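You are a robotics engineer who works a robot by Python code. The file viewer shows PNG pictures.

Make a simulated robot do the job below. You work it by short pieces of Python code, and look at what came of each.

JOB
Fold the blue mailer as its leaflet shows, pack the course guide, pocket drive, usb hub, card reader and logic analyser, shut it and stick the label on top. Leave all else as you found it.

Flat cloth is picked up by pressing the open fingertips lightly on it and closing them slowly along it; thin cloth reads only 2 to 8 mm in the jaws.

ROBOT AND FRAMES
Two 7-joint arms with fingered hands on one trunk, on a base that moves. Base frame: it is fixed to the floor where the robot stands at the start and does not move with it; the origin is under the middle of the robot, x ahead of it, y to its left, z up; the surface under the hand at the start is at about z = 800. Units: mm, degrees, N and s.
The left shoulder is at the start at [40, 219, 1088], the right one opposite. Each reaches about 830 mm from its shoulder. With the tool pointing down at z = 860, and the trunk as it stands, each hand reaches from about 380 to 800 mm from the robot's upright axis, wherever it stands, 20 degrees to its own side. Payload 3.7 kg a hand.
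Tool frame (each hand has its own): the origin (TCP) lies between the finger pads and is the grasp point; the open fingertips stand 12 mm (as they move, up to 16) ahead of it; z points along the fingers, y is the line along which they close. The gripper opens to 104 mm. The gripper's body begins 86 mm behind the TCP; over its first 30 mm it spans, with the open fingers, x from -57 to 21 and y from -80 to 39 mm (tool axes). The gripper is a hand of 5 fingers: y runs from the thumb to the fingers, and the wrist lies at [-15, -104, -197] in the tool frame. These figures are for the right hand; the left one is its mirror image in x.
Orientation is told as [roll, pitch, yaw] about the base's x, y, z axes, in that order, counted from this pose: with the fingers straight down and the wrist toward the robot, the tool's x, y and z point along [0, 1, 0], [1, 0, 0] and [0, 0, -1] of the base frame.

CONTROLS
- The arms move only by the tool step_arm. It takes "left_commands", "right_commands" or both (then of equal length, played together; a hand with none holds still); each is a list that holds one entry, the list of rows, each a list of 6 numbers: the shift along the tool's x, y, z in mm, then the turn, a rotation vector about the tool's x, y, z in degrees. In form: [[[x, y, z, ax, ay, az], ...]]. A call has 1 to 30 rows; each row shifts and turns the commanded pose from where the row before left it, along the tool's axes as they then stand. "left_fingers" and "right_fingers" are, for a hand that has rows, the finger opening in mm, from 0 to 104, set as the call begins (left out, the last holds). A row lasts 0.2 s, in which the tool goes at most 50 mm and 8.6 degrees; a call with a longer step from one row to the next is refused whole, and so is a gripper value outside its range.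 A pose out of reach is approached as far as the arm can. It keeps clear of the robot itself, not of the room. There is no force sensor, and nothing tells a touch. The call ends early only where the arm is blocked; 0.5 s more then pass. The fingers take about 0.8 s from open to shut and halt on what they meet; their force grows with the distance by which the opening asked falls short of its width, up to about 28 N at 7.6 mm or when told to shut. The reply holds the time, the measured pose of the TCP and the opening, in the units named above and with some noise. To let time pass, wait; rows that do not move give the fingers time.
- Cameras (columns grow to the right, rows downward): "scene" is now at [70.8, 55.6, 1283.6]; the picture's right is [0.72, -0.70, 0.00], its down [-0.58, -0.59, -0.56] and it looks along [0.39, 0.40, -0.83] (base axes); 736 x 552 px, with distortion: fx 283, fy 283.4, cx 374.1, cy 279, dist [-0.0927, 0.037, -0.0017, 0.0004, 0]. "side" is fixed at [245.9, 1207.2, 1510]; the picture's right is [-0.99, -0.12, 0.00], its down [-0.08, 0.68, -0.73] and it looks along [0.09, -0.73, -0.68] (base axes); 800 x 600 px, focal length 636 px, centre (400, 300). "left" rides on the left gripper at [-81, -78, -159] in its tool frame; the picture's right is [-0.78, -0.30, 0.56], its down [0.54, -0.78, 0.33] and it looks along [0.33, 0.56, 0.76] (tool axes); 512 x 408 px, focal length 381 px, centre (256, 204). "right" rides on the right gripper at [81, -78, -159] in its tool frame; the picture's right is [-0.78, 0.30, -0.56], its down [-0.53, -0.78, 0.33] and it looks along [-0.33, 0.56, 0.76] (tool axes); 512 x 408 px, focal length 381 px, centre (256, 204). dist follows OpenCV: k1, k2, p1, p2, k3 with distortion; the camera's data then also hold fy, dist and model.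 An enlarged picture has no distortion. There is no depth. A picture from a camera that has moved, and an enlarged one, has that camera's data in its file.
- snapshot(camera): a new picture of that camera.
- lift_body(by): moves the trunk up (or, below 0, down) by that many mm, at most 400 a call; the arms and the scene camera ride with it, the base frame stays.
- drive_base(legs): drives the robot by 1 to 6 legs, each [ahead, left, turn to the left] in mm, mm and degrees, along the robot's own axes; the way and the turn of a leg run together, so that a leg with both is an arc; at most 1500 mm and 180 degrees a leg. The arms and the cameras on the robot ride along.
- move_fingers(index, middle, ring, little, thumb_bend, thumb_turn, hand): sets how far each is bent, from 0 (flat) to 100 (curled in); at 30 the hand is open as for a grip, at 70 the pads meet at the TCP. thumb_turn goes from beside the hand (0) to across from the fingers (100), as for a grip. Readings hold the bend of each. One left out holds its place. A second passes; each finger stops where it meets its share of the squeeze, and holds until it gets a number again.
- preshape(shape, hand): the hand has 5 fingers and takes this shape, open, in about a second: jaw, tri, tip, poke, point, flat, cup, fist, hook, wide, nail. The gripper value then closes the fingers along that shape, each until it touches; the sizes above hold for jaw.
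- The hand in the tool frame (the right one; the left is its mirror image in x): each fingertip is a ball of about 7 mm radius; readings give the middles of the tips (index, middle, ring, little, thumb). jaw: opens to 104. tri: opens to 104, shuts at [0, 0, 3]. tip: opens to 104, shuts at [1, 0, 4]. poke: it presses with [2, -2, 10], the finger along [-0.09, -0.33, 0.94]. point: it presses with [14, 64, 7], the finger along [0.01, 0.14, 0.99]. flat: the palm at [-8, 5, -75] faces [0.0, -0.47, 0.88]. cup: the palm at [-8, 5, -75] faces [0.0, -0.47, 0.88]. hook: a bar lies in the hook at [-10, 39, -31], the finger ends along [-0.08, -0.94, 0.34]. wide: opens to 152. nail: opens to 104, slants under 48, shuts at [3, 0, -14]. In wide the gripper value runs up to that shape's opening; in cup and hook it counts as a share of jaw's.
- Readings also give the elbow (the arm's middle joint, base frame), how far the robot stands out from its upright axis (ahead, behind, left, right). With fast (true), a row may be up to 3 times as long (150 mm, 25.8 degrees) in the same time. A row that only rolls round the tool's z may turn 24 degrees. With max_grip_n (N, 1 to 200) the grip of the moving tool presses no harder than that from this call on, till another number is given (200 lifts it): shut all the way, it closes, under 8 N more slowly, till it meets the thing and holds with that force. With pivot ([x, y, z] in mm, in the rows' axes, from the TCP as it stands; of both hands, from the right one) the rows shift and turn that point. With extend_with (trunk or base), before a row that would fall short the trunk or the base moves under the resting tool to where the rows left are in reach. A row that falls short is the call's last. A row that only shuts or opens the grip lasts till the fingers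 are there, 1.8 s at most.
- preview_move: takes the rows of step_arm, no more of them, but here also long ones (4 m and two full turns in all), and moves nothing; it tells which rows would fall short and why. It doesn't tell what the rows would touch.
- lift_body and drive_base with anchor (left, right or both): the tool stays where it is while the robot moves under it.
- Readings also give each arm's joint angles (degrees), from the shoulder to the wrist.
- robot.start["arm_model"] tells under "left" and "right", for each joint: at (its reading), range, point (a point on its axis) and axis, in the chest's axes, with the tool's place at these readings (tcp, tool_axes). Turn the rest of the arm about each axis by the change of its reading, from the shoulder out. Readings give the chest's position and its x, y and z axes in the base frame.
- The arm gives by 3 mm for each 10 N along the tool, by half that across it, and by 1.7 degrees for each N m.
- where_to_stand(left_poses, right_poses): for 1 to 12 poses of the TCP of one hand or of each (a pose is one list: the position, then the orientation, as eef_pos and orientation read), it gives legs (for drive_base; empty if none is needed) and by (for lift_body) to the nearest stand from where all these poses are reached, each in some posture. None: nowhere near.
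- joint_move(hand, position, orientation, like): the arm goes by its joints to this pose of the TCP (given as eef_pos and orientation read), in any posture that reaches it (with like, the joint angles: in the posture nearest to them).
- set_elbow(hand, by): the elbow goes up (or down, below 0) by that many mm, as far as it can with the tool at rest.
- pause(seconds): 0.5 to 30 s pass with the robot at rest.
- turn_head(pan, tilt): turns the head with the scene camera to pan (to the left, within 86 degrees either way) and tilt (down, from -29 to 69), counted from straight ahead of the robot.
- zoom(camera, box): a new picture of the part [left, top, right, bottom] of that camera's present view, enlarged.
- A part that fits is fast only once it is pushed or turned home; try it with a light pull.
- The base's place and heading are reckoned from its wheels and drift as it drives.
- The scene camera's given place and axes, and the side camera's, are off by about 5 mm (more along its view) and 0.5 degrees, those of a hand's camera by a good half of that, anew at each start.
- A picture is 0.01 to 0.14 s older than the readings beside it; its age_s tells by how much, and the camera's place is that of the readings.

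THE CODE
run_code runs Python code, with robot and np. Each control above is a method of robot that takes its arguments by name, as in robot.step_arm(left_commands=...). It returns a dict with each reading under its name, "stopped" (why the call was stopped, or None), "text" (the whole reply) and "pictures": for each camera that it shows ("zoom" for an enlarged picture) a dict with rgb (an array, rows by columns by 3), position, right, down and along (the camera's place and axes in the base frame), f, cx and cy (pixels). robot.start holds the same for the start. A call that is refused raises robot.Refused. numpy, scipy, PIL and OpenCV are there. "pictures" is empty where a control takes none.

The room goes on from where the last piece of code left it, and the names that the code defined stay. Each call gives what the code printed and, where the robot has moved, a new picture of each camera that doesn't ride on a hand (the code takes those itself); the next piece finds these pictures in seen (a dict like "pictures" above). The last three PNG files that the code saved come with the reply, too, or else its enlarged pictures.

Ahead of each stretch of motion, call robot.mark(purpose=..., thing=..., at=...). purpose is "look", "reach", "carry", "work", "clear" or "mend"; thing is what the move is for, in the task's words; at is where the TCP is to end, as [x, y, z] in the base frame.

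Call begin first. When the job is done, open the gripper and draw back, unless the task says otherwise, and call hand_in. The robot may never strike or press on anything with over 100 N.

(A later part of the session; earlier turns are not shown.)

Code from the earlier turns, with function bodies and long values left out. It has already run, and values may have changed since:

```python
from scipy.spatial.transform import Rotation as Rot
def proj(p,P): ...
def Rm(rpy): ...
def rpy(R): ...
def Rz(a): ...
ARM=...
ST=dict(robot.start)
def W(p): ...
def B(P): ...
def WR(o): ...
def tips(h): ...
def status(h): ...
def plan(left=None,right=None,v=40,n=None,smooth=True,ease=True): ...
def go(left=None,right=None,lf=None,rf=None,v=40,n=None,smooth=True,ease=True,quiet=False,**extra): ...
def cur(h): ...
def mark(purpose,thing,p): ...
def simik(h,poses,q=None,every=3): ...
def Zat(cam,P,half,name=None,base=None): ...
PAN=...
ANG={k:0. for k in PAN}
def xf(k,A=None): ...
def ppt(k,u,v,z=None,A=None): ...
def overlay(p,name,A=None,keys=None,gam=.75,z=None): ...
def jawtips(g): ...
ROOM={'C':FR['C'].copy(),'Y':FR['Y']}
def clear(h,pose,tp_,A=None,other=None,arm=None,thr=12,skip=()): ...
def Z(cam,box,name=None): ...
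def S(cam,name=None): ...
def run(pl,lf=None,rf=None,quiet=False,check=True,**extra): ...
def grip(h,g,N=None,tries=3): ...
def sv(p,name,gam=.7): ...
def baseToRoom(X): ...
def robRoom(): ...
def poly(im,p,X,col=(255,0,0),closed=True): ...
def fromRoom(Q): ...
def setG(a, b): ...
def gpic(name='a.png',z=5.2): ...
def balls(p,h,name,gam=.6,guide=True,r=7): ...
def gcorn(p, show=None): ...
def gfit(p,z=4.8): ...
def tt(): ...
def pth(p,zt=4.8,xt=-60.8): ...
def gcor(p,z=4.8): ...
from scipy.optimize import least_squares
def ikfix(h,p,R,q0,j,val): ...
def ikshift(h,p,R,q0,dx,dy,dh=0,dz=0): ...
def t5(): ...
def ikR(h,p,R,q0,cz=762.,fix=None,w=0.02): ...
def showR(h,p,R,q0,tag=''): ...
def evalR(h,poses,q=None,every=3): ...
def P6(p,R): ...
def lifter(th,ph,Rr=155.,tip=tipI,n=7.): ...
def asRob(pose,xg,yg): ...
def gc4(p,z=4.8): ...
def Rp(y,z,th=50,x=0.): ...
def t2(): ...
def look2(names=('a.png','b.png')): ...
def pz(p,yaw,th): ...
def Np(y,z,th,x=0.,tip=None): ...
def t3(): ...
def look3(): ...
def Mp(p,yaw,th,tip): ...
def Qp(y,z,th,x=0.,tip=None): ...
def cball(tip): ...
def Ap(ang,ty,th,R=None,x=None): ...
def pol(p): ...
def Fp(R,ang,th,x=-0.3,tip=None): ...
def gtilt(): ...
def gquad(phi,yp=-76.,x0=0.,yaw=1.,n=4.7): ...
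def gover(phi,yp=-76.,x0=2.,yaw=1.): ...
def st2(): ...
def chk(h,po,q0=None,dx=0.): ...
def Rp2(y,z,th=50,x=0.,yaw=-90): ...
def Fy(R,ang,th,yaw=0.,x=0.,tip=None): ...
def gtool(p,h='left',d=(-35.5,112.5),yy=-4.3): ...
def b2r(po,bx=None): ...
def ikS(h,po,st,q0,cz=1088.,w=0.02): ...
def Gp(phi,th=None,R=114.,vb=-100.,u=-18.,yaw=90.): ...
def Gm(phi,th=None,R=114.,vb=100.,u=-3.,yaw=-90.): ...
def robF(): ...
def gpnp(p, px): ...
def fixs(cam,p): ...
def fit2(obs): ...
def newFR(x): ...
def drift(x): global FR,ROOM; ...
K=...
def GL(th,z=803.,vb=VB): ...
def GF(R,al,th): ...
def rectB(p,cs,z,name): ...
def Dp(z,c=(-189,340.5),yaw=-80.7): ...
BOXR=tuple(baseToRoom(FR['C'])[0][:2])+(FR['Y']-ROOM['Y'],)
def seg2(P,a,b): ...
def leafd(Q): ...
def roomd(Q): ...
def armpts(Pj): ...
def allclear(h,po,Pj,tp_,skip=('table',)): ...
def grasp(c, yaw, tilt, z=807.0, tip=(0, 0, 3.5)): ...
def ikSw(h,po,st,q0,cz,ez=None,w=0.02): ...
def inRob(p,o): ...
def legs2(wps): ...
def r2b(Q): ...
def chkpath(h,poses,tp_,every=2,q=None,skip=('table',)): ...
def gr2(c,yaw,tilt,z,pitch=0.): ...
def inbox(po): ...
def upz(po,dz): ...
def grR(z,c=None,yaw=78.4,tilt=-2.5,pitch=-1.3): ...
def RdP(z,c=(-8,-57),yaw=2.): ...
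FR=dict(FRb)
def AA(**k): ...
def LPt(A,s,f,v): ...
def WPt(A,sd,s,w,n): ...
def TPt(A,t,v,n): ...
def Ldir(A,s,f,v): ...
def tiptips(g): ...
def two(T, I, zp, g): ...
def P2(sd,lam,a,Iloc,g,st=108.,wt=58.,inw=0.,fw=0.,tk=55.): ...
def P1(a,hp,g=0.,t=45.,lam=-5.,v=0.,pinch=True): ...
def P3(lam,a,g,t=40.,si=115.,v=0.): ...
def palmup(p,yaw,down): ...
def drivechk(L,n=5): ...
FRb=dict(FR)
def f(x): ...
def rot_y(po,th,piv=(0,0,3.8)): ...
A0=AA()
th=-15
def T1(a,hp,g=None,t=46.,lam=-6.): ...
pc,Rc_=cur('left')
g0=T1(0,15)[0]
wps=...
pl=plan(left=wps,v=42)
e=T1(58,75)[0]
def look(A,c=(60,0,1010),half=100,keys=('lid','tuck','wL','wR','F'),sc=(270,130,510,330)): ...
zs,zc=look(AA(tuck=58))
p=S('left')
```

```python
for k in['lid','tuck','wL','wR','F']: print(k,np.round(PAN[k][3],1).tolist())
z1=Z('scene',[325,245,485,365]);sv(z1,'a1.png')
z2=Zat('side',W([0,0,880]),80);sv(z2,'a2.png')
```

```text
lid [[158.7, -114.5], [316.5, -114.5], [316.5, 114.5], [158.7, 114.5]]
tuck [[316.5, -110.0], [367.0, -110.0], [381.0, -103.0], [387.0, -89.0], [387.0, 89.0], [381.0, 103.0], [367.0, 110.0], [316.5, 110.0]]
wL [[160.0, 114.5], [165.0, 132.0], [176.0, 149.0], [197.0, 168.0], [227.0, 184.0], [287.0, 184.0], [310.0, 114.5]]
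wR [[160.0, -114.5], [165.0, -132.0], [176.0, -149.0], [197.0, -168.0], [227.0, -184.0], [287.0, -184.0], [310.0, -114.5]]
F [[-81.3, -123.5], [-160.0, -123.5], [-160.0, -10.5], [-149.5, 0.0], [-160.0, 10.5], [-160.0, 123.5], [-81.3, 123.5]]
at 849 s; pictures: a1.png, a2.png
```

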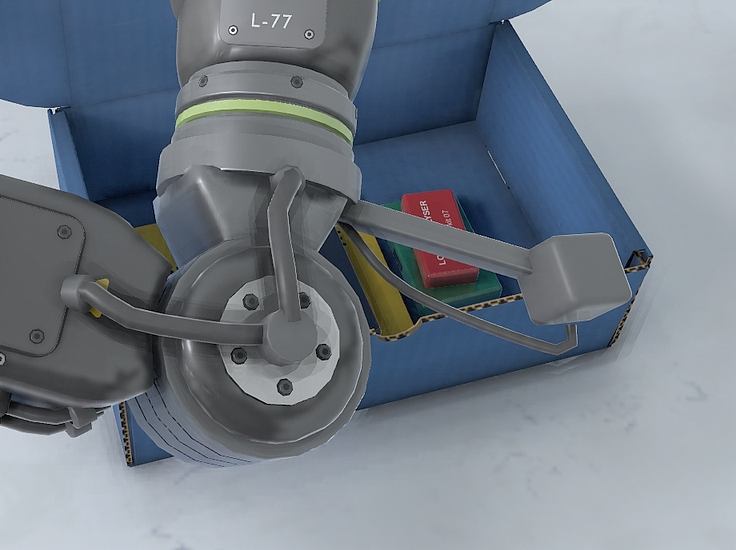

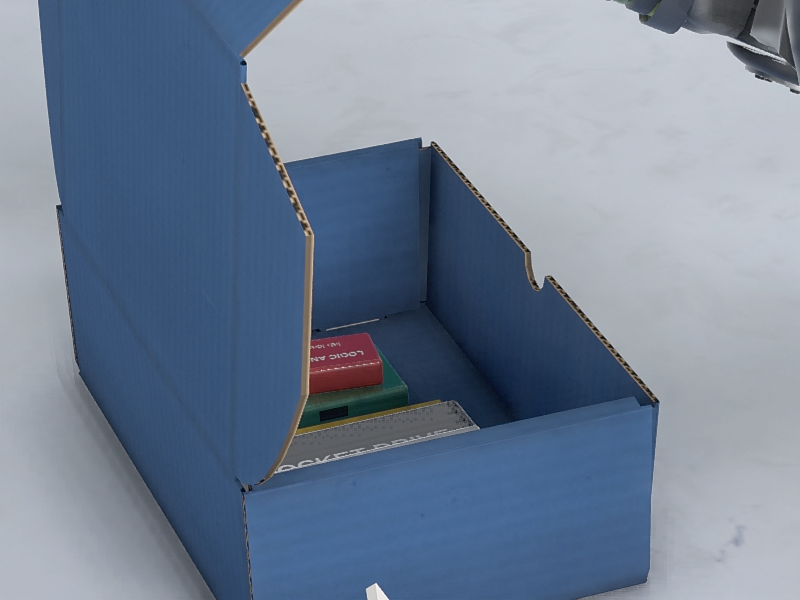

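```python
xa=fit2([(z1,(48,111),K['tBL']),(z1,(506,21),K['tBR']),(z1,(128,467),K['bFL']),(z1,(610,347),K['bFR']),(z1,(477,121),K['iBR'])])
xb=fit2([(z2,(57,206),K['tBR']),(z2,(79,373),(82.8,-128,800)),(z2,(646,583),K['bFL']),(z2,(243,490),K['tBL'])])
def fitA(obs,names,x0,box=(0,0,0),freebox=False):
    def f(x):
        A=AA(**dict(zip(names,x)));bx=x[len(names):] if freebox else box;r=[]
        for p,px,X in obs:
            Xb=ppt(X[0],X[1],X[2],X[3] if len(X)>3 else 801.5,A) if isinstance(X[0],str) else np.array(X,float)
            Xw=W(Rz(bx[2])@Xb+[bx[0],bx[1],0]);r+=list((proj(p,Xw)[0]-px)*np.linalg.norm(p['position']-Xw)/p['f'])
        return np.array(r)
    s=least_squares(f,list(x0)+(list(box) if freebox else []));print(names,s.x.round(1),'res',s.fun.round(1));return s.x
fitA([(zs,(262,130),('lid',318,-114.5,800)),(zs,(411,313),('lid',318,114.5,801.5)),(zs,(515,190),('tuck',381,103,801.5)),(zs,(372,36),('tuck',381,-103,800)),(zs,(464,451),('wL',287,184)),(zc,(126,293),('wL',287,184)),(zc,(595,218),('wR',287,-184)),(zc,(551,187),('tuck',375,-108))],['lid','tuck','wL','wR'],[-6,58,0,8],xa)
print('robot',B([*ST['robot x, y, heading'][:2],0]))
```

```text
fit [25.8 -6.6  9. ] res [-1.  -0.6  1.9 -1.6 -1.6  1.1  2.   0.3 -1.4 -0.6]
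fit [24.7 -9.2  8.7] res [-0.2 -1.9 -0.8 -0.9  1.1  0.6 -0.   1.7]
['lid', 'tuck', 'wL', 'wR'] [ 6.9 43.3 -1.5  3.5] res [ 2.2  0.8  2.9  1.8 -1.4  2.9 -4.5  1.1 -0.5  2.2 -1.5  1.  -0.4  0.2  0.4  1.4]
robot [-461.9  104.5    0. ]
at 849 s; pictures: none, as the robot has not moved
```

```python
def setbox(x):
    global FR,FRb,BOXR
    FR=newFR(x);FRb=dict(FR);c=baseToRoom(FR['C'])[0];BOXR=(float(c[0]),float(c[1]),float(FR['Y']-ROOM['Y']));print('box in room',np.round(BOXR,1))
setbox(xa);status('left');t_=tips('left');print(t_)
An=AA(lid=6.9,tuck=43.3);R_,tt=xf('tuck',An);print('tips on flap (t,v,n)',((t_-tt)@R_-[316.5,0,801.5]).round(1))
pc,Rc_=cur('left');c0=TPt(An,43,0,0);tip0=pc+Rc_@[0,0,3.8]
def Tq(a,lam,dhp,dn=0):
    A=AA(lid=lam,tuck=a);R=Rot.from_euler('y',-dhp,degrees=True).as_matrix()@Rc_
    return (tip0+TPt(A,43,0,0)-c0-R@[0,dn,3.8],R),A
seqT=[(55,5.5,3),(72,4,5),(88,3,5,4.5),(107,3,5,4.5)]
for k in seqT:
    po,A=Tq(*k);print(k,po[0].round(1),rpy(po[1]),clear('left',po,jawtips(3 if len(k)==3 else 12),A,thr=16,skip=('table','floor')))
simik('left',[(W(p),WR(R)) for p,R in[Tq(*k)[0] for k in seqT]],every=1)
```

```text
box in room [ 60.8 -74.8  16.9]
left: tcp[  29.6   -0.8 1067.5] rpy[-13.4 -74.8 -10.6] d(meas-cmd)[-3.1 -0.9  2.2] dang[ 0.4  0.1 -0.1] gap 0.1 q[  85.    1. -113.  103.  -32.  -96.  114.] elbow[ -90.  360. 1127.]
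   index [  31.8   -8.  1070.7] mid [  37.7    9.5 1067.1] thumb [  28.8   -1.1 1057.8] | tool [-5.9, 4.0, 4.0] [0.0, -9.5, 1.9]
[[  31.8   -8.  1070.7]
 [  37.7    9.5 1067.1]
 [  40.9   24.6 1066.1]
 [  36.    42.6 1068.6]
 [  28.8   -1.1 1057.8]]
tips on flap (t,v,n) [[46.5 -8.  -6.8]
 [39.6  9.5 -7.9]
 [36.6 24.6 -9.1]
 [41.9 42.6 -7.9]
 [40.5 -1.1  4.9]]
(55, 5.5, 3) [  32.1    0.1 1059.2] [-12.8 -78.  -11.1] {'tuck:thumbtip': -4, 'tuck:thumb': 2, 'tuck:indextip': 3, 'tuck:middletip': 6, 'tuck:littletip': 6, 'tuck:index': 6, 'tuck:ringtip': 8, 'tuck:little': 9, 'tuck:middle': 10, 'tuck:ring': 12}
(72, 4, 5) [  31.9    0.1 1048.7] [-10.6 -79.9 -13.3] {'tuck:thumbtip': -3, 'tuck:thumb': 3, 'tuck:indextip': 3, 'tuck:middletip': 4, 'tuck:littletip': 4, 'tuck:ringtip': 6, 'tuck:index': 7, 'tuck:little': 8, 'tuck:middle': 9, 'tuck:ring': 11}
(88, 3, 5, 4.5) [  32.6    0.3 1033.3] [-10.6 -79.9 -13.3] {'tuck:middletip': 1, 'tuck:indextip': 1, 'tuck:littletip': 2, 'tuck:ringtip': 2, 'tuck:little': 7, 'tuck:middle': 7, 'tuck:index': 7, 'tuck:thumbtip': 7, 'tuck:ring': 8, 'tuck:thumb': 11}
(107, 3, 5, 4.5) [  35.1    0.3 1019.3] [-10.6 -79.9 -13.3] {'tuck:middletip': -4, 'tuck:ringtip': -4, 'tuck:littletip': -2, 'tuck:indextip': -1, 'tuck:ring': 3, 'tuck:little': 4, 'tuck:middle': 4, 'tuck:index': 6, 'tuck:thumbtip': 7, 'tuck:thumb': 9}
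0 tcp [  32.    0. 1059.] err 0 m 29 [ 64.   6. -96. 101. -53. -82. 101.] elb [-119.  386. 1024.] wr [-159.   97.  997.]
1 tcp [  32.    0. 1049.] err 0 m 30 [ 53.   7. -87.  99. -64. -72.  97.] elb [-149.  390.  973.] wr [-157.   97.  979.]
2 tcp [  33.    0. 1033.] err 0 m 29 [ 46.   6. -81.  97. -70. -67.  97.] elb [-173.  390.  945.] wr [-157.   97.  964.]
3 tcp [  35.    0. 1019.] err 0 m 28 [ 42.   5. -78.  95. -75. -63.  98.] elb [-189.  388.  929.] wr [-154.   97.  950.]
at 849 s; pictures: none, as the robot has not moved
```

```python
mark('work','blue mailer tuck flap',Tq(*seqT[-1])[0][0])
go(left=[Tq(*k)[0] for k in seqT[:2]],v=14,ease=False)
go(left=[Tq(*k)[0] for k in seqT[2:]],lf=12,v=12,ease=False);print(tips('left'))
zs,zc=look(AA(lid=3,tuck=105))
p=S('left');overlay(p,'l.png',AA(lid=3,tuck=105),keys=['tuck','lid'])
```

```text
left: tcp[  25.1   -2.2 1055.1] rpy[ -8.  -80.4 -15.7] d(meas-cmd)[-6.7 -2.3  6.4] dang[ 0.3 -0.6  0.1] gap 0.1 q[  78.    2. -113.   99.  -44.  -95.  112.] elbow[ -97.  366. 1092.]
   index [  27.    -9.7 1058. ] mid [  33.8    7.  1056.4] thumb [  25.    -2.6 1045.9] | tool [-6.2, 3.5, 4.2] [-0.2, -9.1, 1.6]
left: tcp[  30.5   -0.7 1024.8] rpy[ -9.3 -80.3 -14.5] d(meas-cmd)[-4.6 -1.   5.5] dang[ 0.1 -0.4  0. ] gap 16.0 q[  72.    2. -112.   95.  -49.  -92.  113.] elbow[-103.  369. 1059.]
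   index [  34.1   -8.7 1039.8] mid [  41.7    8.5 1040.3] thumb [  31.7   -1.1 1008.2] | tool [-6.2, 15.7, 3.9] [0.6, -16.2, 3.9]
[[  34.1   -8.7 1039.8]
 [  41.7    8.5 1040.3]
 [  44.2   24.  1041.7]
 [  37.4   41.7 1041.6]
 [  31.7   -1.1 1008.2]]
at 851 s; pictures: scene, side, a.png, b.png, l.png
```

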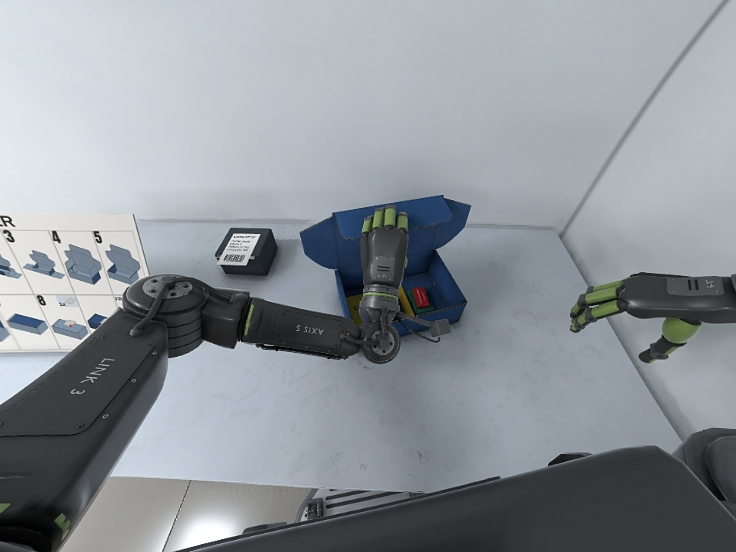

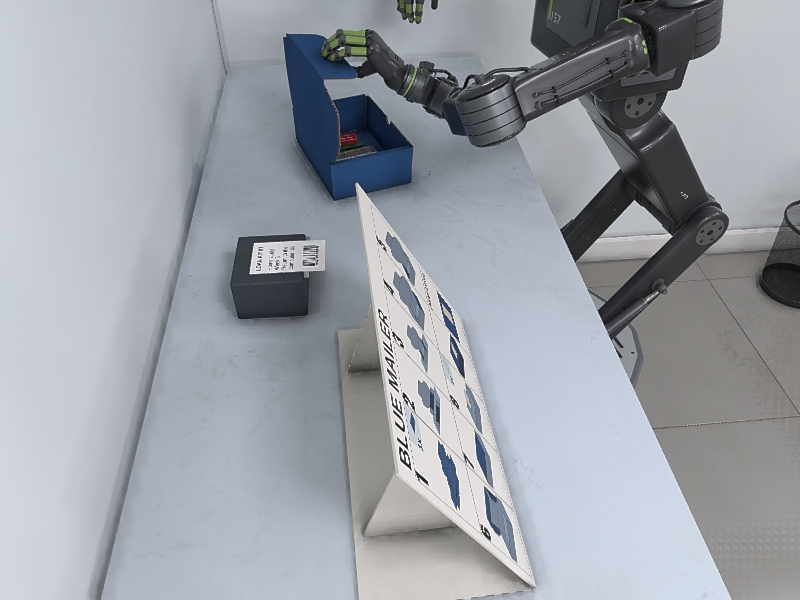

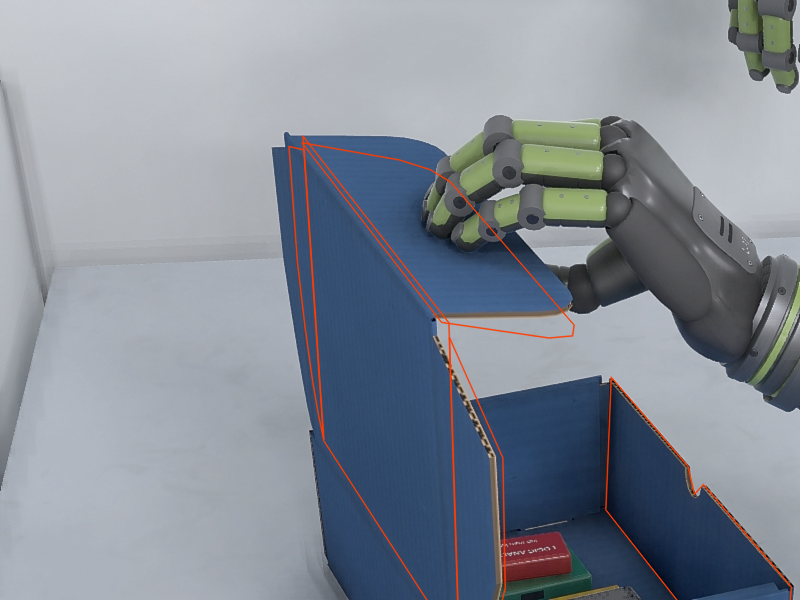

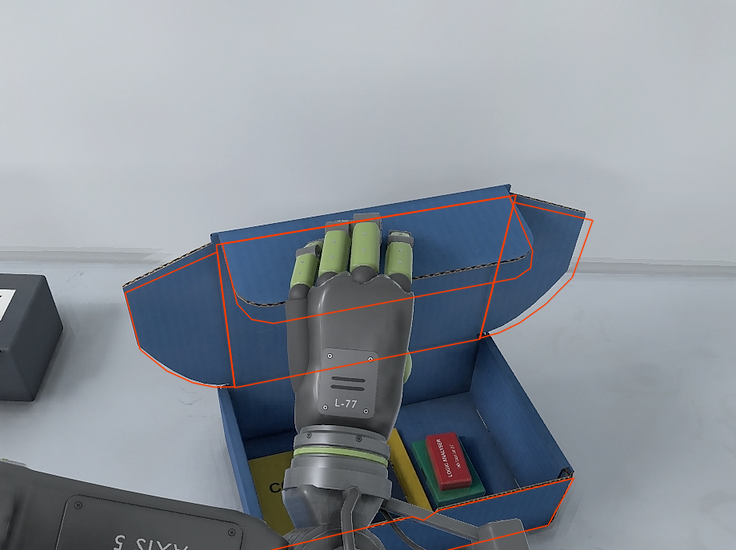

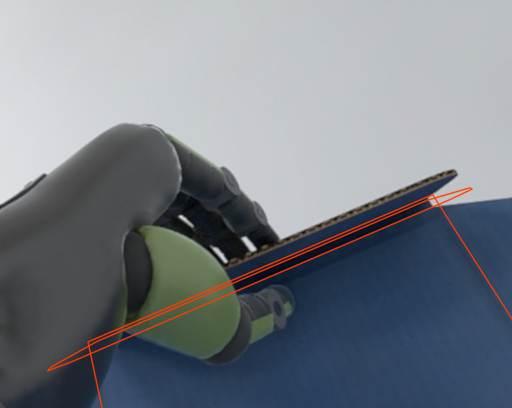

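```python
pc,Rc_=cur('left')
go(left=[(pc+[2,0,-15],Rc_)],v=9);print(tips('left'))
zs,zc=look(AA(lid=2,tuck=113))
```

```text
left: tcp[  33.8   -0.1 1009.8] rpy[ -9.  -80.8 -14.7] d(meas-cmd)[-3.4 -0.4  5.5] dang[ 0.  -0.9  0.1] gap 12.1 q[  70.    2. -113.   92.  -51.  -92.  115.] elbow[-109.  366. 1051.]
   index [  35.3   -7.  1020.2] mid [  45.2    6.5 1025.5] thumb [ 34.6  -0.7 993.1] | tool [-5.9, 10.8, 2.5] [0.2, -16.3, 3.6]
[[  35.3   -7.  1020.2]
 [  45.2    6.5 1025.5]
 [  49.1   23.4 1026.4]
 [  40.4   42.4 1026.6]
 [  34.6   -0.7  993.1]]
at 852 s; pictures: scene, side, a.png, b.png
```

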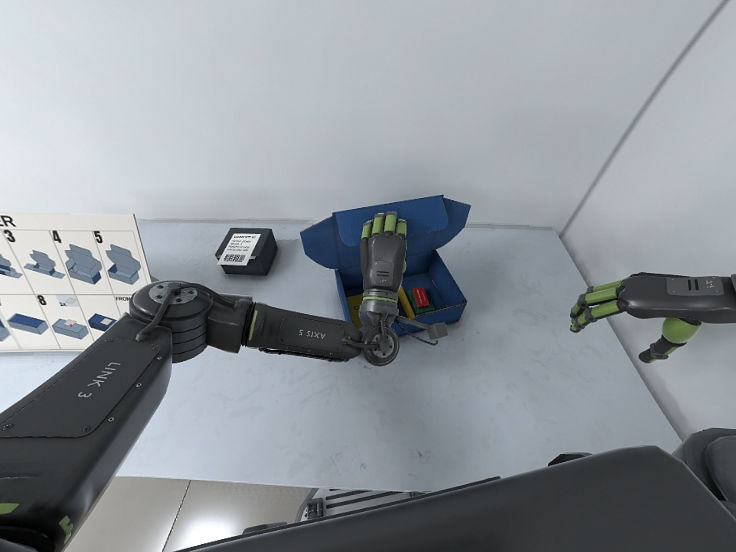

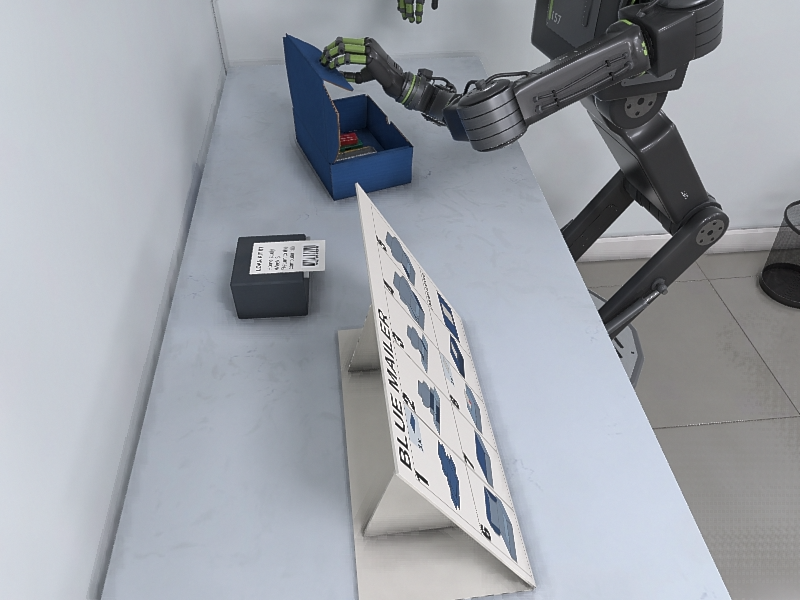

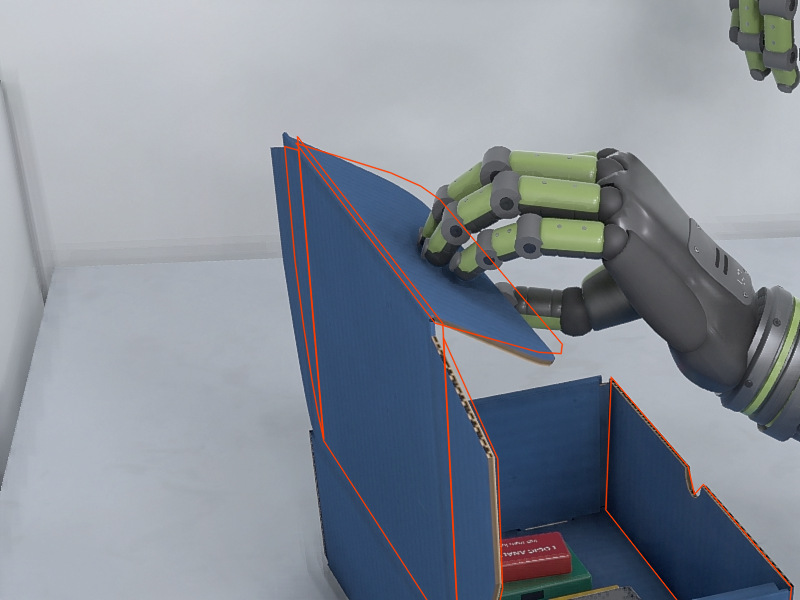

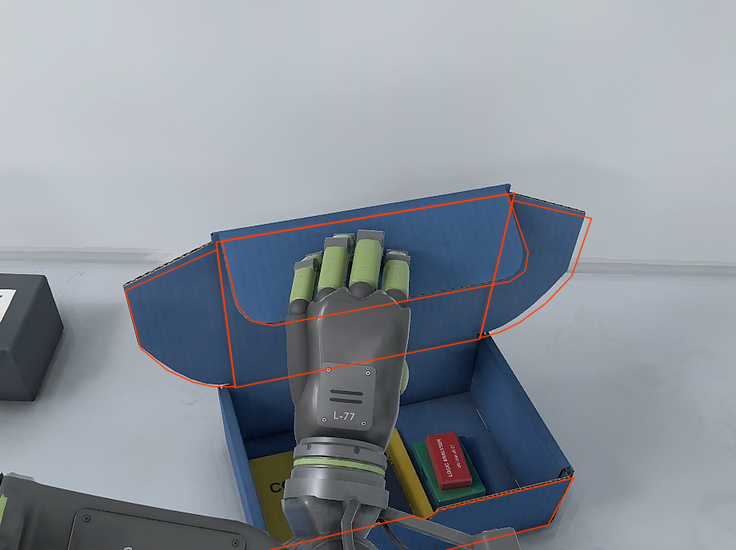

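```python
fitA([(zs,(553,360),('tuck',381,103,801.5)),(zs,(494,457),('wL',287,184)),(zs,(273,148),('wR',310,-114.5,800)),(zc,(126,287),('wL',287,184)),(zc,(585,213),('wR',287,-184)),(zc,(214,233),('lid',319,114.5,800)),(zc,(510,185),('lid',319,-114.5,800)),(zc,(218,387),K['tBL']),(zc,(490,333),K['tBR']),(zs,(311,431),K['tBR'])],['lid','tuck','wL','wR'],[0,118,0,8],freebox=True)
ANG['lid']=0.;ANG['tuck']=64.
seq=[(0,0,('w',138,10),44,dict(fw=-14)),(0,25,('w',138,10),44,dict(fw=-8)),(0,47,('w',138,11),44,dict(inw=15)),(0,50,(160,15,12),50,dict(inw=25)),(0,60,(155,-6,13),58,dict(inw=30)),(0,75,(145,-12,2),58,dict(inw=35)),(0,96,(135,-9,-12),58,dict(inw=35)),(22,96,(135,-9,-12),58,dict(inw=35,fw=12)),(46,94,(130,-9,-12),58,dict(inw=35,fw=30))]
for h,sd in(('left','L'),('right','R')):
    q=np.array(ST[h+'_joint angles']) if h=='right' else np.array([90,30,-80,80,80,-40,20.])
    pp=[]
    for lam,a,I,g,kw in seq:
        po,A,gg=P2(sd,lam,a,I,g,tk=64,**kw);pp.append((W(po[0]),WR(po[1])))
        print(h,lam,a,'gap %.0f'%gg,rpy(po[1]).round(),clear(h,po,tiptips(g),A,thr=6,skip=('table','floor')))
    simik(h,pp[:1]*3+pp,q,every=1)
print(ST['robot x, y, heading'],[ (k,ST[k]) for k in ST if 'stands' in k or 'out' in k])
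```

```text
['lid', 'tuck', 'wL', 'wR'] [ -0.1 118.3   1.4   8.4  -0.3  -0.8   0.7] res [-1.6 -0.7 -0.4  0.8  3.3  2.4 -1.3  1.1  1.3 -0.8 -0.6 -0.1 -0.8 -2.   0.7  1.3  1.  -1.  -1.3 -1.2]
left 0 0 gap 45 [  16.  -31. -109.] {'wL:thumb': 0, 'wL:indextip': 0, 'wL:thumbtip': 0, 'wL:index': 3, 'lid:indextip': 6}
left 0 25 gap 45 [  9. -30. -84.] {'wL:thumb': 0, 'wL:thumbtip': 0, 'wL:indextip': 1, 'wL:index': 2, 'tuck:index': 4, 'lid:indextip': 5}
left 0 47 gap 44 [ -7. -31. -63.] {'tuck:index': 0, 'wL:thumbtip': 0, 'wL:index': 1, 'wL:indextip': 1, 'wL:thumb': 2, 'lid:index': 5, 'lid:indextip': 6}
left 0 50 gap 51 [-17. -52. -53.] {'wL:thumbtip': 0, 'wL:thumb': 2}
left 0 60 gap 59 [-30. -39. -24.] {'wL:thumbtip': 0, 'wL:thumb': 1, 'wL:indextip': 5}
left 0 75 gap 64 [-34. -28. -18.] {'lid:indextip': -1, 'wL:indextip': 0, 'wL:thumbtip': 0, 'lid:index': 1, 'wL:index': 1, 'wL:thumb': 3}
left 0 96 gap 60 [-35. -21. -12.] {'lid:indextip': -1, 'lid:index': 0, 'wL:thumbtip': 0, 'tuck:index': 2, 'wL:index': 2, 'wL:thumb': 4}
left 22 96 gap 60 [-33. -43. -15.] {'lid:indextip': -1, 'lid:index': 0, 'wL:thumbtip': 0, 'tuck:index': 3, 'wL:index': 3, 'wL:thumb': 4}
left 46 94 gap 58 [-24. -61. -28.] {'lid:indextip': 0, 'wL:thumbtip': 0, 'lid:index': 2, 'wL:thumb': 4, 'wL:index': 6}
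0 tcp [  82.  150. 1004.] err 0 m 46 [ 64.  27. -51.  72. 118. -67. -77.] elb [-128.  503. 1051.] wr [ 107.  341. 1118.]
1 tcp [  82.  150. 1004.] err 0 m 44 [ 61.  25. -45.  72. 113. -71. -75.] elb [-131.  492. 1036.] wr [ 107.  341. 1118.]
2 tcp [  82.  150. 1004.] err 0 m 42 [ 59.  23. -41.  72. 109. -73. -74.] elb [-132.  485. 1028.] wr [ 107.  341. 1118.]
3 tcp [  82.  150. 1004.] err 0 m 40 [ 58.  22. -39.  72. 107. -75. -74.] elb [-133.  480. 1023.] wr [ 107.  341. 1118.]
4 tcp [  67.  147. 1004.] err 0 m 49 [ 52.  30. -42.  95.  90. -55. -41.] elb [-161.  523. 1007.] wr [  33.  335. 1121.]
5 tcp [  56.  139. 1005.] err 0 m 43 [ 50.  32. -43. 101.  78. -49. -12.] elb [-169.  532. 1002.] wr [   5.  326. 1117.]
6 tcp [  54.  145. 1014.] err 0 m 41 [ 33.  30. -32. 103.  95. -32. -34.] elb [-225.  532.  942.] wr [ -14.  356. 1043.]
7 tcp [  61.  141. 1012.] err 0 m 29 [ 30.  24. -30. 115.  39. -43.  25.] elb [-234.  501.  920.] wr [ -62.  318. 1072.]
8 tcp [  58.  130. 1006.] err 0 m 30 [ 33.  20. -30. 114.  35. -56.  38.] elb [-217.  479.  923.] wr [ -61.  298. 1094.]
9 tcp [  56.  112. 1002.] err 0 m 30 [ 37.  16. -35. 114.  27. -65.  50.] elb [-201.  458.  930.] wr [ -68.  266. 1108.]
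10 tcp [ 12. 112. 984.] err 0 m 21 [ 20.  21. -38. 123.   7. -40.  47.] elb [-279.  488.  889.] wr [-134.  275. 1029.]
11 tcp [-23. 113. 945.] err 0 m 26 [  6.  23. -38. 118.  -7.  -7.  41.] elb [-346.  507.  874.] wr [-159.  290.  938.]
right 0 0 gap 45 [-16. -31. 109.] {'wR:thumb': 0, 'wR:indextip': 0, 'wR:thumbtip': 0, 'wR:index': 3, 'lid:indextip': 6}
right 0 25 gap 45 [ -9. -30.  84.] {'wR:thumb': 0, 'wR:thumbtip': 0, 'wR:indextip': 1, 'wR:index': 2, 'tuck:index': 4, 'lid:indextip': 5}
right 0 47 gap 44 [  7. -31.  63.] {'tuck:index': 0, 'wR:thumbtip': 0, 'wR:index': 1, 'wR:indextip': 1, 'wR:thumb': 2, 'lid:index': 5, 'lid:indextip': 6}
right 0 50 gap 51 [ 17. -52.  53.] {'wR:thumbtip': 0, 'wR:thumb': 2}
right 0 60 gap 59 [ 30. -39.  24.] {'wR:thumbtip': 0, 'wR:thumb': 1, 'wR:indextip': 5}
right 0 75 gap 64 [ 34. -28.  18.] {'lid:indextip': -1, 'wR:indextip': 0, 'wR:thumbtip': 0, 'lid:index': 1, 'wR:index': 1, 'wR:thumb': 3}
right 0 96 gap 60 [ 35. -21.  12.] {'lid:indextip': -1, 'lid:index': 0, 'wR:thumbtip': 0, 'tuck:index': 2, 'wR:index': 2, 'wR:thumb': 4}
right 22 96 gap 60 [ 33. -43.  15.] {'lid:indextip': -1, 'lid:index': 0, 'wR:thumbtip': 0, 'tuck:index': 3, 'wR:index': 3, 'wR:thumb': 4}
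right 46 94 gap 58 [ 24. -61.  28.] {'lid:indextip': 0, 'wR:thumbtip': 0, 'lid:index': 2, 'wR:thumb': 4, 'wR:index': 6}
0 tcp [  82. -150. 1004.] err 18 m 6 [  81.   34.  -63.   22.  134. -109. -113.] elb [-186. -224. 1130.] wr [  86. -333. 1127.]
1 tcp [  82. -150. 1004.] err 20 m 1 [  85.   26.  -57.    5.  123. -114. -119.] elb [-163. -189. 1147.] wr [  91. -335. 1126.]
2 tcp [  82. -150. 1004.] err 18 m 4 [  79.   32.  -48.   22.  121. -111. -111.] elb [-185. -220. 1122.] wr [  86. -334. 1128.]
3 tcp [  82. -150. 1004.] err 21 m 1 [  84.   26.  -47.    5.  114. -114. -119.] elb [-163. -190. 1148.] wr [  91. -336. 1126.]
4 tcp [  67. -147. 1004.] err 808 m 1 [ 158.  -22.  -77.    3.   84. -114. -171.] elb [-328.   85. 1432.] wr [-216.  180. 1686.]
5 tcp [  56. -139. 1005.] err 606 m 1 [ 123.  -22.  -79.    3.   85. -114. -161.] elb [-195.   74. 1326.] wr [  43.  158. 1476.]
6 tcp [  54. -145. 1014.] err 837 m 1 [ 152.  -22.  -74.    3.   90. -114. -171.] elb [-303.   83. 1421.] wr [-165.  176. 1663.]
7 tcp [  61. -141. 1012.] err 1003 m 1 [ 166.  -22.  -76.    3.   88.  -64. -171.] elb [-365.   89. 1444.] wr [-288.  187. 1709.]
8 tcp [  58. -130. 1006.] err 923 m 1 [ 169.  -22.  -54.    3.  110. -114. -171.] elb [-389.   88. 1450.] wr [-325.  188. 1718.]
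9 tcp [  56. -112. 1002.] err 919 m 1 [ 169.  -22.  -88.    3.   76.  -99. -171.] elb [-378.   90. 1446.] wr [-316.  190. 1716.]
10 tcp [  12. -112.  984.] err 1033 m 1 [ 169.  -22.  -53.    3.  111.  -81. -171.] elb [-389.   87. 1450.] wr [-325.  188. 1718.]
11 tcp [ -23. -113.  945.] err 940 m 1 [ 169.  -22.  -72.    3.   91. -114. -171.] elb [-383.   90. 1448.] wr [-320.  189. 1717.]
[1.2, -37.3, 24.3] [("left joints allow a turn about the tool's z of", [130.0, -90.0]), ('stands out', [536.0, 344.0, 280.0, 550.0])]
at 852 s; pictures: none, as the robot has not moved
```

```python
def tritips(g): a=g/2+7.3;return [[8,a,4.],[-8,a,4.],[-26,-7,-54],[-37,-8,-61],[0,-a,3.]]
def SP(sd,lam,a,hp,th=30.,s=110.,w=46.,dn=0.,back=0.,tk=64.):
    A=AA(lid=lam,tuck=tk,wL=a,wR=a);Ah=AA(lid=lam,tuck=tk,wL=hp,wR=hp)
    o=WPt(Ah,sd,0,0,0);es=WPt(Ah,sd,1,0,0)-o;ew=WPt(Ah,sd,0,1,0)-o;en=WPt(Ah,sd,0,0,1)-o
    y=-en;z=-np.cos(np.radians(th))*ew-np.sin(np.radians(th))*es;R=np.c_[np.cross(y,z),y,z]
    return (WPt(A,sd,s,w,0)-R@[0,dn,3.5+back],R),A
def evalSP(sq,th,st=None,cz=1163.,show=True):
    (c,hd)=robRoom();st=st or (c[0],c[1],hd);Q={'left':np.array([60,25,-70,90,50,-60,20.]),'right':np.array([60,25,-70,90,50,-60,20.])}
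    Q['right']=np.array(ST['right_joint angles'],float)
    for lam,a,hp,dth in sq:
        o={}
        for h,sd in(('left','L'),('right','R')):
            po,A=SP(sd,lam,a,hp,th+dth)
            for _ in range(2): q,e,m,Pj=ikSw(h,b2r(po),st,Q[h],cz,ez=1030);Q[h]=q
            o[h]=(po,q,e,m,Pj)
        cl=clear('left',o['left'][0],tritips(3),A,other=('right',o['right'][0],tritips(3)),thr=22,skip=('table','floor','wL'))
        print((lam,a,hp),cl)
        for h in o: print('    ',h,'e%.0f m%.0f'%o[h][2:4],np.round(o[h][1]).astype(int).tolist(),'elb',np.round(o[h][4][3]),'wr(box)',np.round(r2b(o[h][4][5])))
sq=[(0,0,10,0),(0,30,45,0),(0,60,72,0),(0,94,76,0),(22,94,76,5),(44,94,76,12)]
evalSP(sq,28)
print(ARM['right']['rng'].T)
```

```text
(0, 0, 10) {}
     left e0 m31 [54, 43, -64, 113, 27, -41, 115] elb [-286.  429. 1030.] wr(box) [ -53.  324. 1070.]
     right e0 m53 [38, 57, -27, 80, 111, -50, 18] elb [-177. -471. 1030.] wr(box) [ -53. -324. 1070.]
(0, 30, 45) {}
     left e0 m18 [62, 27, -80, 122, -2, -94, 154] elb [-216.  365. 1030.] wr(box) [-145.  211. 1071.]
     right e0 m28 [16, 64, -19, 116, 33, -39, 109] elb [-238. -506. 1030.] wr(box) [-145. -211. 1071.]
(0, 60, 72) {}
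     left e0 m1 [38, -4, -60, 107, -41, -114, 134] elb [-238.  193.  921.] wr(box) [-165.   95. 1071.]
     right e0 m15 [36, 60, -47, 129, 1, -80, 147] elb [-189. -479. 1030.] wr(box) [-165.  -95. 1071.]
(0, 94, 76) {'other:wrist': 4}
     left e0 m1 [36, -12, -58, 99, -49, -114, 133] elb [-243.  146.  920.] wr(box) [-168.   54. 1071.]
     right e0 m13 [44, 55, -59, 131, -2, -92, 153] elb [-160. -456. 1030.] wr(box) [-168.  -54. 1071.]
(22, 94, 76) {'other:wrist': 0}
     left e0 m1 [32, -5, -75, 98, -60, -114, 151] elb [-263.  176.  902.] wr(box) [-220.   53.  981.]
     right e0 m1 [31, 58, -67, 131, -35, -88, 171] elb [-200. -474. 1009.] wr(box) [-220.  -53.  981.]
(44, 94, 76) {'other:wrist': -6, 'sL:little': -4, 'oL:little': -2, 'iL:little': -2, 'F:little': -1, 'F:littletip': -1, 'eFL:little': -1, 'eFL:littletip': 1, 'oL:littletip': 3, 'sL:littletip': 5, 'iL:littletip': 5, 'sL:ringtip': 9, 'sL:ring': 9, 'F:ringtip': 10, 'iL:ring': 10, 'oL:ringtip': 11, 'oL:ring': 11, 'iL:ringtip': 11, 'eFL:ringtip': 12, 'eFL:ring': 12, 'F:ring': 13, 'F:palm': 15, 'eFL:palm': 16, 'oL:palm': 19}
     left e0 m1 [29, -4, -83, 85, -72, -114, 168] elb [-284.  178.  889.] wr(box) [-242.   49.  884.]
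     right e1 m1 [-18, 18, -14, 119, -81, -41, 171] elb [-406. -346.  868.] wr(box) [-242.  -49.  886.]
[[ -66.  -23. -147.    2. -164. -115. -172.]
 [ 170.  147.  147.  144.  164.  115.  172.]]
at 852 s; pictures: none, as the robot has not moved
```

```python
def P2seq(fw0=-14):
    return [(0,0,('w',138,10),44,dict(fw=fw0)),(0,25,('w',138,10),44,dict(fw=fw0*.6)),(0,47,('w',138,11),44,dict(inw=15)),(0,50,(160,15,12),50,dict(inw=25)),(0,60,(155,-6,13),58,dict(inw=30)),(0,96,(135,-9,-12),58,dict(inw=35)),(46,94,(130,-9,-12),58,dict(inw=35,fw=30))]
for fw in(-14,-22,-30,-38):
  for inw in(-10,0,10):
    po,A,gg=P2('R',0,0,('w',138,10),44,tk=64,fw=fw,inw=inw)
    print(fw,inw,'wrist',(po[0]+po[1]@[-15,-104,-197]).round(),clear('right',po,tiptips(44),A,thr=6,skip=('table','floor')))
def evalst(st,fw0=-14,cz=1163.,verbose=False):
    res={}
    for h,sd in(('left','L'),('right','R')):
        q=np.array([60,25,-45,72,113,-71,-75.]);ms=[];ev=[];ez=[]
        for lam,a,I,g,kw in P2seq(fw0):
            po=P2(sd,lam,a,I,g,tk=64,**kw)[0];q,e,m,Pj=ikSw(h,b2r(po),st,q,cz,ez=1050);ms.append(m-5*e);ev.append(Pj[3][1]);ez.append(Pj[3][2])
            if verbose: print(h,lam,a,np.round(q).astype(int).tolist(),'e%.0f'%e,np.round(Pj[3]))
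        res[h]=(round(min(ms)),int(np.argmin(ms)),round(min(ev)),round(min(ez)))
    return res
for v in(-32,-80,-130,-180):
    for hd in(12,18,24,30):
        print(v,hd,evalst((-437,v,hd),-20))
```

```text
-14 -10 wrist [ 116. -339. 1119.] {'wR:thumb': 0, 'wR:indextip': 0, 'wR:thumbtip': 0, 'wR:index': 3, 'lid:indextip': 6}
-14 0 wrist [ 107. -341. 1118.] {'wR:thumb': 0, 'wR:indextip': 0, 'wR:thumbtip': 0, 'wR:index': 3, 'lid:indextip': 6}
-14 10 wrist [ 100. -342. 1117.] {'wR:thumb': 0, 'wR:indextip': 0, 'wR:thumbtip': 0, 'wR:index': 3, 'lid:indextip': 5}
-22 -10 wrist [  79. -346. 1111.] {'wR:thumb': -1, 'wR:indextip': 0, 'wR:thumbtip': 0, 'wR:index': 4, 'lid:indextip': 5}
-22 0 wrist [  75. -347. 1110.] {'wR:thumb': -2, 'wR:indextip': 0, 'wR:thumbtip': 0, 'wR:index': 4, 'lid:indextip': 5}
-22 10 wrist [  72. -347. 1109.] {'wR:thumb': -2, 'wR:indextip': 0, 'wR:thumbtip': 0, 'wR:index': 4, 'lid:indextip': 5}
-30 -10 wrist [  43. -350. 1097.] {'wR:thumb': -3, 'wR:indextip': 0, 'wR:thumbtip': 0, 'wR:index': 4, 'lid:indextip': 5}
-30 0 wrist [  43. -350. 1097.] {'wR:thumb': -3, 'wR:indextip': 0, 'wR:thumbtip': 0, 'wR:index': 4, 'lid:indextip': 5}
-30 10 wrist [  44. -350. 1097.] {'wR:thumb': -3, 'wR:indextip': 0, 'wR:thumbtip': 0, 'wR:index': 4, 'lid:indextip': 5}
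-38 -10 wrist [  10. -349. 1077.] {'wR:thumb': -5, 'wR:indextip': 0, 'wR:thumbtip': 0, 'lid:indextip': 5, 'wR:index': 5}
-38 0 wrist [  14. -350. 1080.] {'wR:thumb': -5, 'wR:indextip': 0, 'wR:thumbtip': 0, 'lid:indextip': 5, 'wR:index': 5}
-38 10 wrist [  16. -350. 1081.] {'wR:thumb': -4, 'wR:indextip': 0, 'wR:thumbtip': 0, 'lid:indextip': 5, 'wR:index': 5}
-32 12 {'left': (-43, 5, 320, 1050), 'right': (-7, 0, -489, 977)}
-32 18 {'left': (-11, 5, 292, 1050), 'right': (-1, 6, -489, 980)}
-32 24 {'left': (-10, 5, 297, 1050), 'right': (-1, 6, -487, 983)}
-32 30 {'left': (-9, 5, 299, 1050), 'right': (-1, 6, -482, 987)}
-80 12 {'left': (-11, 5, 321, 1050), 'right': (-1, 0, -527, 970)}
-80 18 {'left': (-10, 5, 317, 1050), 'right': (2, 0, -557, 1050)}
-80 24 {'left': (-9, 5, 305, 1050), 'right': (-1, 6, -527, 975)}
-80 30 {'left': (-8, 5, 264, 1050), 'right': (-1, 6, -523, 980)}
-130 12 {'left': (-9, 5, 312, 1050), 'right': (-2, 6, -361, 908)}
-130 18 {'left': (-8, 5, 289, 1050), 'right': (5, 3, -593, 1050)}
-130 24 {'left': (-7, 5, 255, 1050), 'right': (5, 3, -591, 1050)}
-130 30 {'left': (-1, 3, -5, 873), 'right': (-1, 6, -562, 970)}
-180 12 {'left': (4, 3, 263, 1050), 'right': (-1, 6, -385, 890)}
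-180 18 {'left': (4, 3, 235, 1050), 'right': (5, 3, -622, 1050)}
-180 24 {'left': (5, 3, 176, 1050), 'right': (4, 3, -623, 1050)}
-180 30 {'left': (-1, 4, -37, 878), 'right': (4, 3, -620, 1050)}
at 852 s; pictures: none, as the robot has not moved
```

```python
def evalst(st,fw0=-14,cz=1163.,verbose=False):
    res={}
    for h,sd in(('left','L'),('right','R')):
        q=np.array([60,25,-45,72,113,-71,-75.]);ms=[];ev=[];ez=[]
        for lam,a,I,g,kw in P2seq(fw0):
            po=P2(sd,lam,a,I,g,tk=64,**kw)[0];q,e,m,Pj=ikSw(h,b2r(po),st,q,cz,w=.2);ms.append(m-5*e);ev.append(Pj[3][1]);ez.append(Pj[3][2])
            if verbose: print(h,lam,a,np.round(q).astype(int).tolist(),'e%.0f'%e,np.round(Pj[3]))
        res[h]=(round(min(ms)),int(np.argmin(ms)),round(min(ev)),round(min(ez)))
    return res
for v in(-32,-80,-130):
    for hd in(12,18,24,30):
        print(v,hd,evalst((-437,v,hd),-20))
evalst((-437,-80,24),-20,verbose=True)
evalst((-437.6,-32.5,11.8),-28,verbose=True)
```

```text
-32 12 {'left': (26, 6, 320, 877), 'right': (-2, 0, -447, 871)}
-32 18 {'left': (31, 6, 316, 879), 'right': (7, 0, -450, 869)}
-32 24 {'left': (32, 0, 312, 882), 'right': (10, 0, -445, 868)}
-32 30 {'left': (24, 0, 306, 888), 'right': (11, 0, -429, 868)}
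-80 12 {'left': (26, 6, 293, 890), 'right': (9, 0, -483, 870)}
-80 18 {'left': (30, 6, 291, 892), 'right': (13, 0, -488, 864)}
-80 24 {'left': (34, 0, 288, 896), 'right': (15, 0, -488, 863)}
-80 30 {'left': (26, 0, 278, 903), 'right': (16, 0, -472, 863)}
-130 12 {'left': (28, 6, 246, 916), 'right': (14, 0, -510, 863)}
-130 18 {'left': (32, 6, 245, 920), 'right': (18, 0, -586, 940)}
-130 24 {'left': (34, 0, 243, 923), 'right': (20, 0, -592, 935)}
-130 30 {'left': (26, 0, 235, 928), 'right': (21, 0, -523, 860)}
left 0 0 [64, 11, -44, 59, 110, -75, -87] e0 [-245.  297. 1041.]
left 0 25 [59, 20, -47, 83, 95, -56, -53] e0 [-283.  327. 1017.]
left 0 47 [58, 21, -49, 86, 91, -52, -28] e0 [-288.  333. 1017.]
left 0 50 [39, 15, -30, 88, 99, -47, -46] e0 [-328.  288.  937.]
left 0 60 [49, 27, -52, 102, 53, -29, 26] e0 [-336.  347.  984.]
left 0 96 [60, 24, -63, 103, 40, -46, 62] e0 [-294.  343. 1023.]
left 46 94 [21, 26, -50, 109, 9, -2, 35] e0 [-431.  295.  896.]
right 0 0 [57, 52, -32, 52, 127, -100, -103] e0 [ -47. -417. 1068.]
right 0 25 [35, 56, -8, 78, 117, -82, -76] e0 [ -95. -456. 1026.]
right 0 47 [31, 56, -4, 82, 114, -79, -54] e0 [-105. -460. 1018.]
right 0 50 [22, 41, 17, 78, 118, -83, -58] e0 [-127. -416.  951.]
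right 0 60 [11, 42, 21, 97, 100, -64, -27] e0 [-164. -438.  939.]
right 0 96 [10, 56, 8, 107, 88, -53, 8] e0 [-158. -488.  994.]
right 46 94 [-7, 17, 36, 106, 112, -67, -62] e0 [-288. -368.  863.]
left 0 0 [48, 26, -33, 89, 97, -60, -75] e0 [-247.  359.  981.]
left 0 25 [52, 34, -46, 103, 79, -45, -34] e0 [-259.  396. 1009.]
left 0 47 [53, 34, -47, 101, 80, -47, -11] e0 [-255.  394. 1012.]
left 0 50 [30, 25, -26, 103, 89, -38, -33] e0 [-310.  346.  923.]
left 0 60 [39, 34, -43, 115, 33, -36, 43] e0 [-300.  386.  961.]
left 0 96 [53, 31, -56, 114, 28, -55, 72] e0 [-246.  380. 1005.]
left 46 94 [8, 25, -40, 118, -22, -8, 58] e0 [-412.  320.  877.]
right 0 0 [66, 39, -34, 39, 122, -102, -114] e0 [ -80. -378. 1074.]
right 0 25 [51, 46, -23, 67, 115, -84, -85] e0 [-124. -421. 1034.]
right 0 47 [53, 46, -26, 65, 116, -84, -61] e0 [-120. -420. 1040.]
right 0 50 [41, 36, -2, 60, 119, -88, -64] e0 [-134. -387.  984.]
right 0 60 [30, 38, 3, 84, 102, -68, -34] e0 [-176. -407.  957.]
right 0 96 [32, 49, -13, 95, 92, -58, -1] e0 [-179. -447.  995.]
right 46 94 [4, 22, 22, 95, 114, -70, -64] e0 [-289. -354.  873.]
at 852 s; pictures: none, as the robot has not moved
```

```python
def palmdown(p,yaw,down):
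    R=Rz(yaw)@Rm([0,-(90-down),0]);return np.array(p,float)-R@[0,0,3.5],R
for st in[(-437.6,-32.5,11.8),(-437,-80,24),(-437,-70,20)]:
    print(st)
    for h in('left','right'):
        items=[('P3',b2r(P3(*k)[0])) for k in[(46,64,70),(58,104,50),(72,104,50)]]+[('press',b2r((np.array([-50,0,893.]),Rm([0,-30,0]))))]
        if h=='left': items+=[('pickD',palmdown((126,328,876),y,d)) for y,d in[(0,25),(0,35),(-15,30)]]+[('pickU',palmup((126,328,876),5,20))]
        items+=[('placeD',b2r(palmdown((-47,0,897),y,d))) for y,d in([(0,30),(-15,30),(-30,30)] if h=='left' else [(0,30),(30,30)])]
        for n,po in items:
            best=None
            for q0 in([60,10,-80,100,-30,-70,90],[60,25,-70,90,60,-60,20],[20,30,-20,100,100,-50,-30],[30,10,-40,90,-100,-20,-90]):
                q,e,m,Pj=ikSw(h,po,st,np.array(q0,float),1163.,w=.2)
                if best is None or m-5*e>best[2]-5*best[1]: best=(q,e,m,Pj)
            q,e,m,Pj=best;print('  ',h,n,'e%.0f m%.0f'%(e,m),np.round(q).astype(int).tolist(),np.round(Pj[3]))
```

```text
(-437.6, -32.5, 11.8)
   left P3 e0 m16 [101, -7, -97, 79, 79, -84, 93] [-130.  191. 1222.]
   left P3 e0 m11 [92, -12, -104, 97, 41, -100, 116] [-125.  167. 1169.]
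   left P3 e0 m7 [25, -16, -69, 97, -48, -95, 61] [-291.  112.  895.]
   left press e0 m7 [26, -16, -69, 94, -45, -95, 63] [-285.  115.  897.]
   left pickD e0 m54 [14, 31, -25, 84, 54, 17, -20] [-391.  361.  903.]
   left pickD e0 m53 [23, 44, -41, 91, -67, -19, 116] [-379.  415.  951.]
   left pickD e0 m66 [27, 45, -43, 78, 32, 21, 20] [-371.  423.  964.]
   left pickU e0 m42 [75, 47, -91, 93, 54, -55, -130] [-271.  448. 1104.]
   left placeD e0 m11 [17, -12, -74, 84, -82, -81, 81] [-332.  122.  873.]
   left placeD e0 m21 [18, -2, -75, 96, -75, -67, 80] [-335.  181.  865.]
   left placeD e0 m31 [20, 8, -73, 103, -68, -51, 81] [-335.  236.  869.]
   right P3 e0 m28 [102, 45, -99, 116, -105, 77, -112] [ -80. -398. 1209.]
   right P3 e0 m5 [63, 53, -78, 139, 19, -84, 79] [-120. -438. 1073.]
   right P3 e0 m3 [0, 29, -29, 141, -15, -68, 39] [-306. -378.  880.]
   right press e0 m6 [1, 30, -30, 138, -13, -67, 41] [-301. -384.  884.]
   right placeD e0 m17 [-6, 40, -43, 127, -74, -49, 92] [-324. -433.  911.]
   right placeD e0 m24 [-18, 16, 3, 120, 100, -30, -79] [-407. -343.  867.]
(-437, -80, 24)
   left P3 e0 m9 [99, -14, -95, 74, 77, -82, 83] [-176.  170. 1211.]
   left P3 e0 m10 [84, -13, -98, 97, 31, -97, 103] [-174.  172. 1132.]
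   left P3 e0 m8 [28, -15, -74, 98, -40, -90, 60] [-314.  102.  900.]
   left press e0 m8 [30, -15, -75, 96, -37, -91, 63] [-307.  108.  904.]
   left pickD e0 m51 [35, 28, -47, 67, 45, 23, -1] [-385.  331.  937.]
   left pickD e0 m51 [33, 28, -40, 74, 45, 5, -3] [-390.  331.  935.]
   left pickD e0 m53 [42, 30, -51, 57, 3, 30, 47] [-366.  350.  965.]
   left pickU e0 m27 [79, 32, -95, 76, 65, -48, -145] [-298.  383. 1111.]
   left placeD e0 m12 [18, -11, -78, 87, -79, -73, 81] [-367.  102.  872.]
   left placeD e0 m22 [20, -1, -78, 97, -71, -58, 81] [-374.  159.  869.]
   left placeD e0 m31 [23, 8, -75, 102, -65, -41, 83] [-379.  208.  875.]
   right P3 e0 m22 [103, 53, -99, 122, -106, 81, -102] [ -27. -405. 1205.]
   right P3 e2 m1 [88, 55, -106, 143, -159, 90, -79] [ -30. -415. 1149.]
   right P3 e4 m1 [10, 44, -46, 143, -26, -84, 65] [-176. -435.  930.]
   right press e0 m2 [-9, 23, -23, 142, -24, -71, 40] [-286. -384.  869.]
   right placeD e0 m14 [-10, 40, -44, 130, -77, -62, 91] [-257. -456.  913.]
   right placeD e0 m18 [-18, 59, -28, 126, 85, 31, -48] [-235. -523.  992.]
(-437, -70, 20)
   left P3 e0 m12 [100, -11, -96, 77, 77, -83, 86] [-161.  178. 1215.]
   left P3 e0 m11 [87, -12, -101, 98, 34, -98, 108] [-157.  172. 1147.]
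   left P3 e0 m9 [28, -14, -73, 99, -42, -93, 61] [-302.  109.  899.]
   left press e0 m9 [29, -14, -73, 96, -39, -92, 63] [-298.  111.  901.]
   left pickD e0 m54 [29, 31, -40, 72, 47, 21, -6] [-387.  341.  927.]
   left pickD e0 m52 [26, 29, -30, 79, 34, 1, 3] [-391.  331.  918.]
   left pickD e0 m60 [40, 37, -52, 64, 16, 27, 38] [-369.  376.  970.]
   left pickU e0 m32 [78, 38, -94, 81, 62, -50, -140] [-292.  402. 1110.]
   left placeD e0 m12 [17, -11, -77, 87, -80, -75, 81] [-357.  108.  871.]
   left placeD e0 m23 [19, 0, -76, 97, -72, -61, 81] [-363.  166.  867.]
   left placeD e0 m32 [22, 9, -74, 103, -65, -43, 82] [-367.  217.  873.]
   right P3 e0 m24 [103, 49, -99, 120, -106, 80, -105] [ -41. -404. 1208.]
   right P3 e0 m2 [67, 54, -83, 142, 17, -92, 87] [ -64. -431. 1084.]
   right P3 e0 m1 [-5, 23, -26, 143, -23, -71, 38] [-294. -376.  867.]
   right press e0 m3 [-5, 24, -26, 141, -21, -70, 40] [-290. -382.  870.]
   right placeD e0 m15 [-8, 40, -45, 129, -76, -59, 91] [-276. -451.  910.]
   right placeD e0 m20 [8, 67, -58, 124, -89, -41, 134] [-197. -523. 1027.]
at 852 s; pictures: none, as the robot has not moved
```

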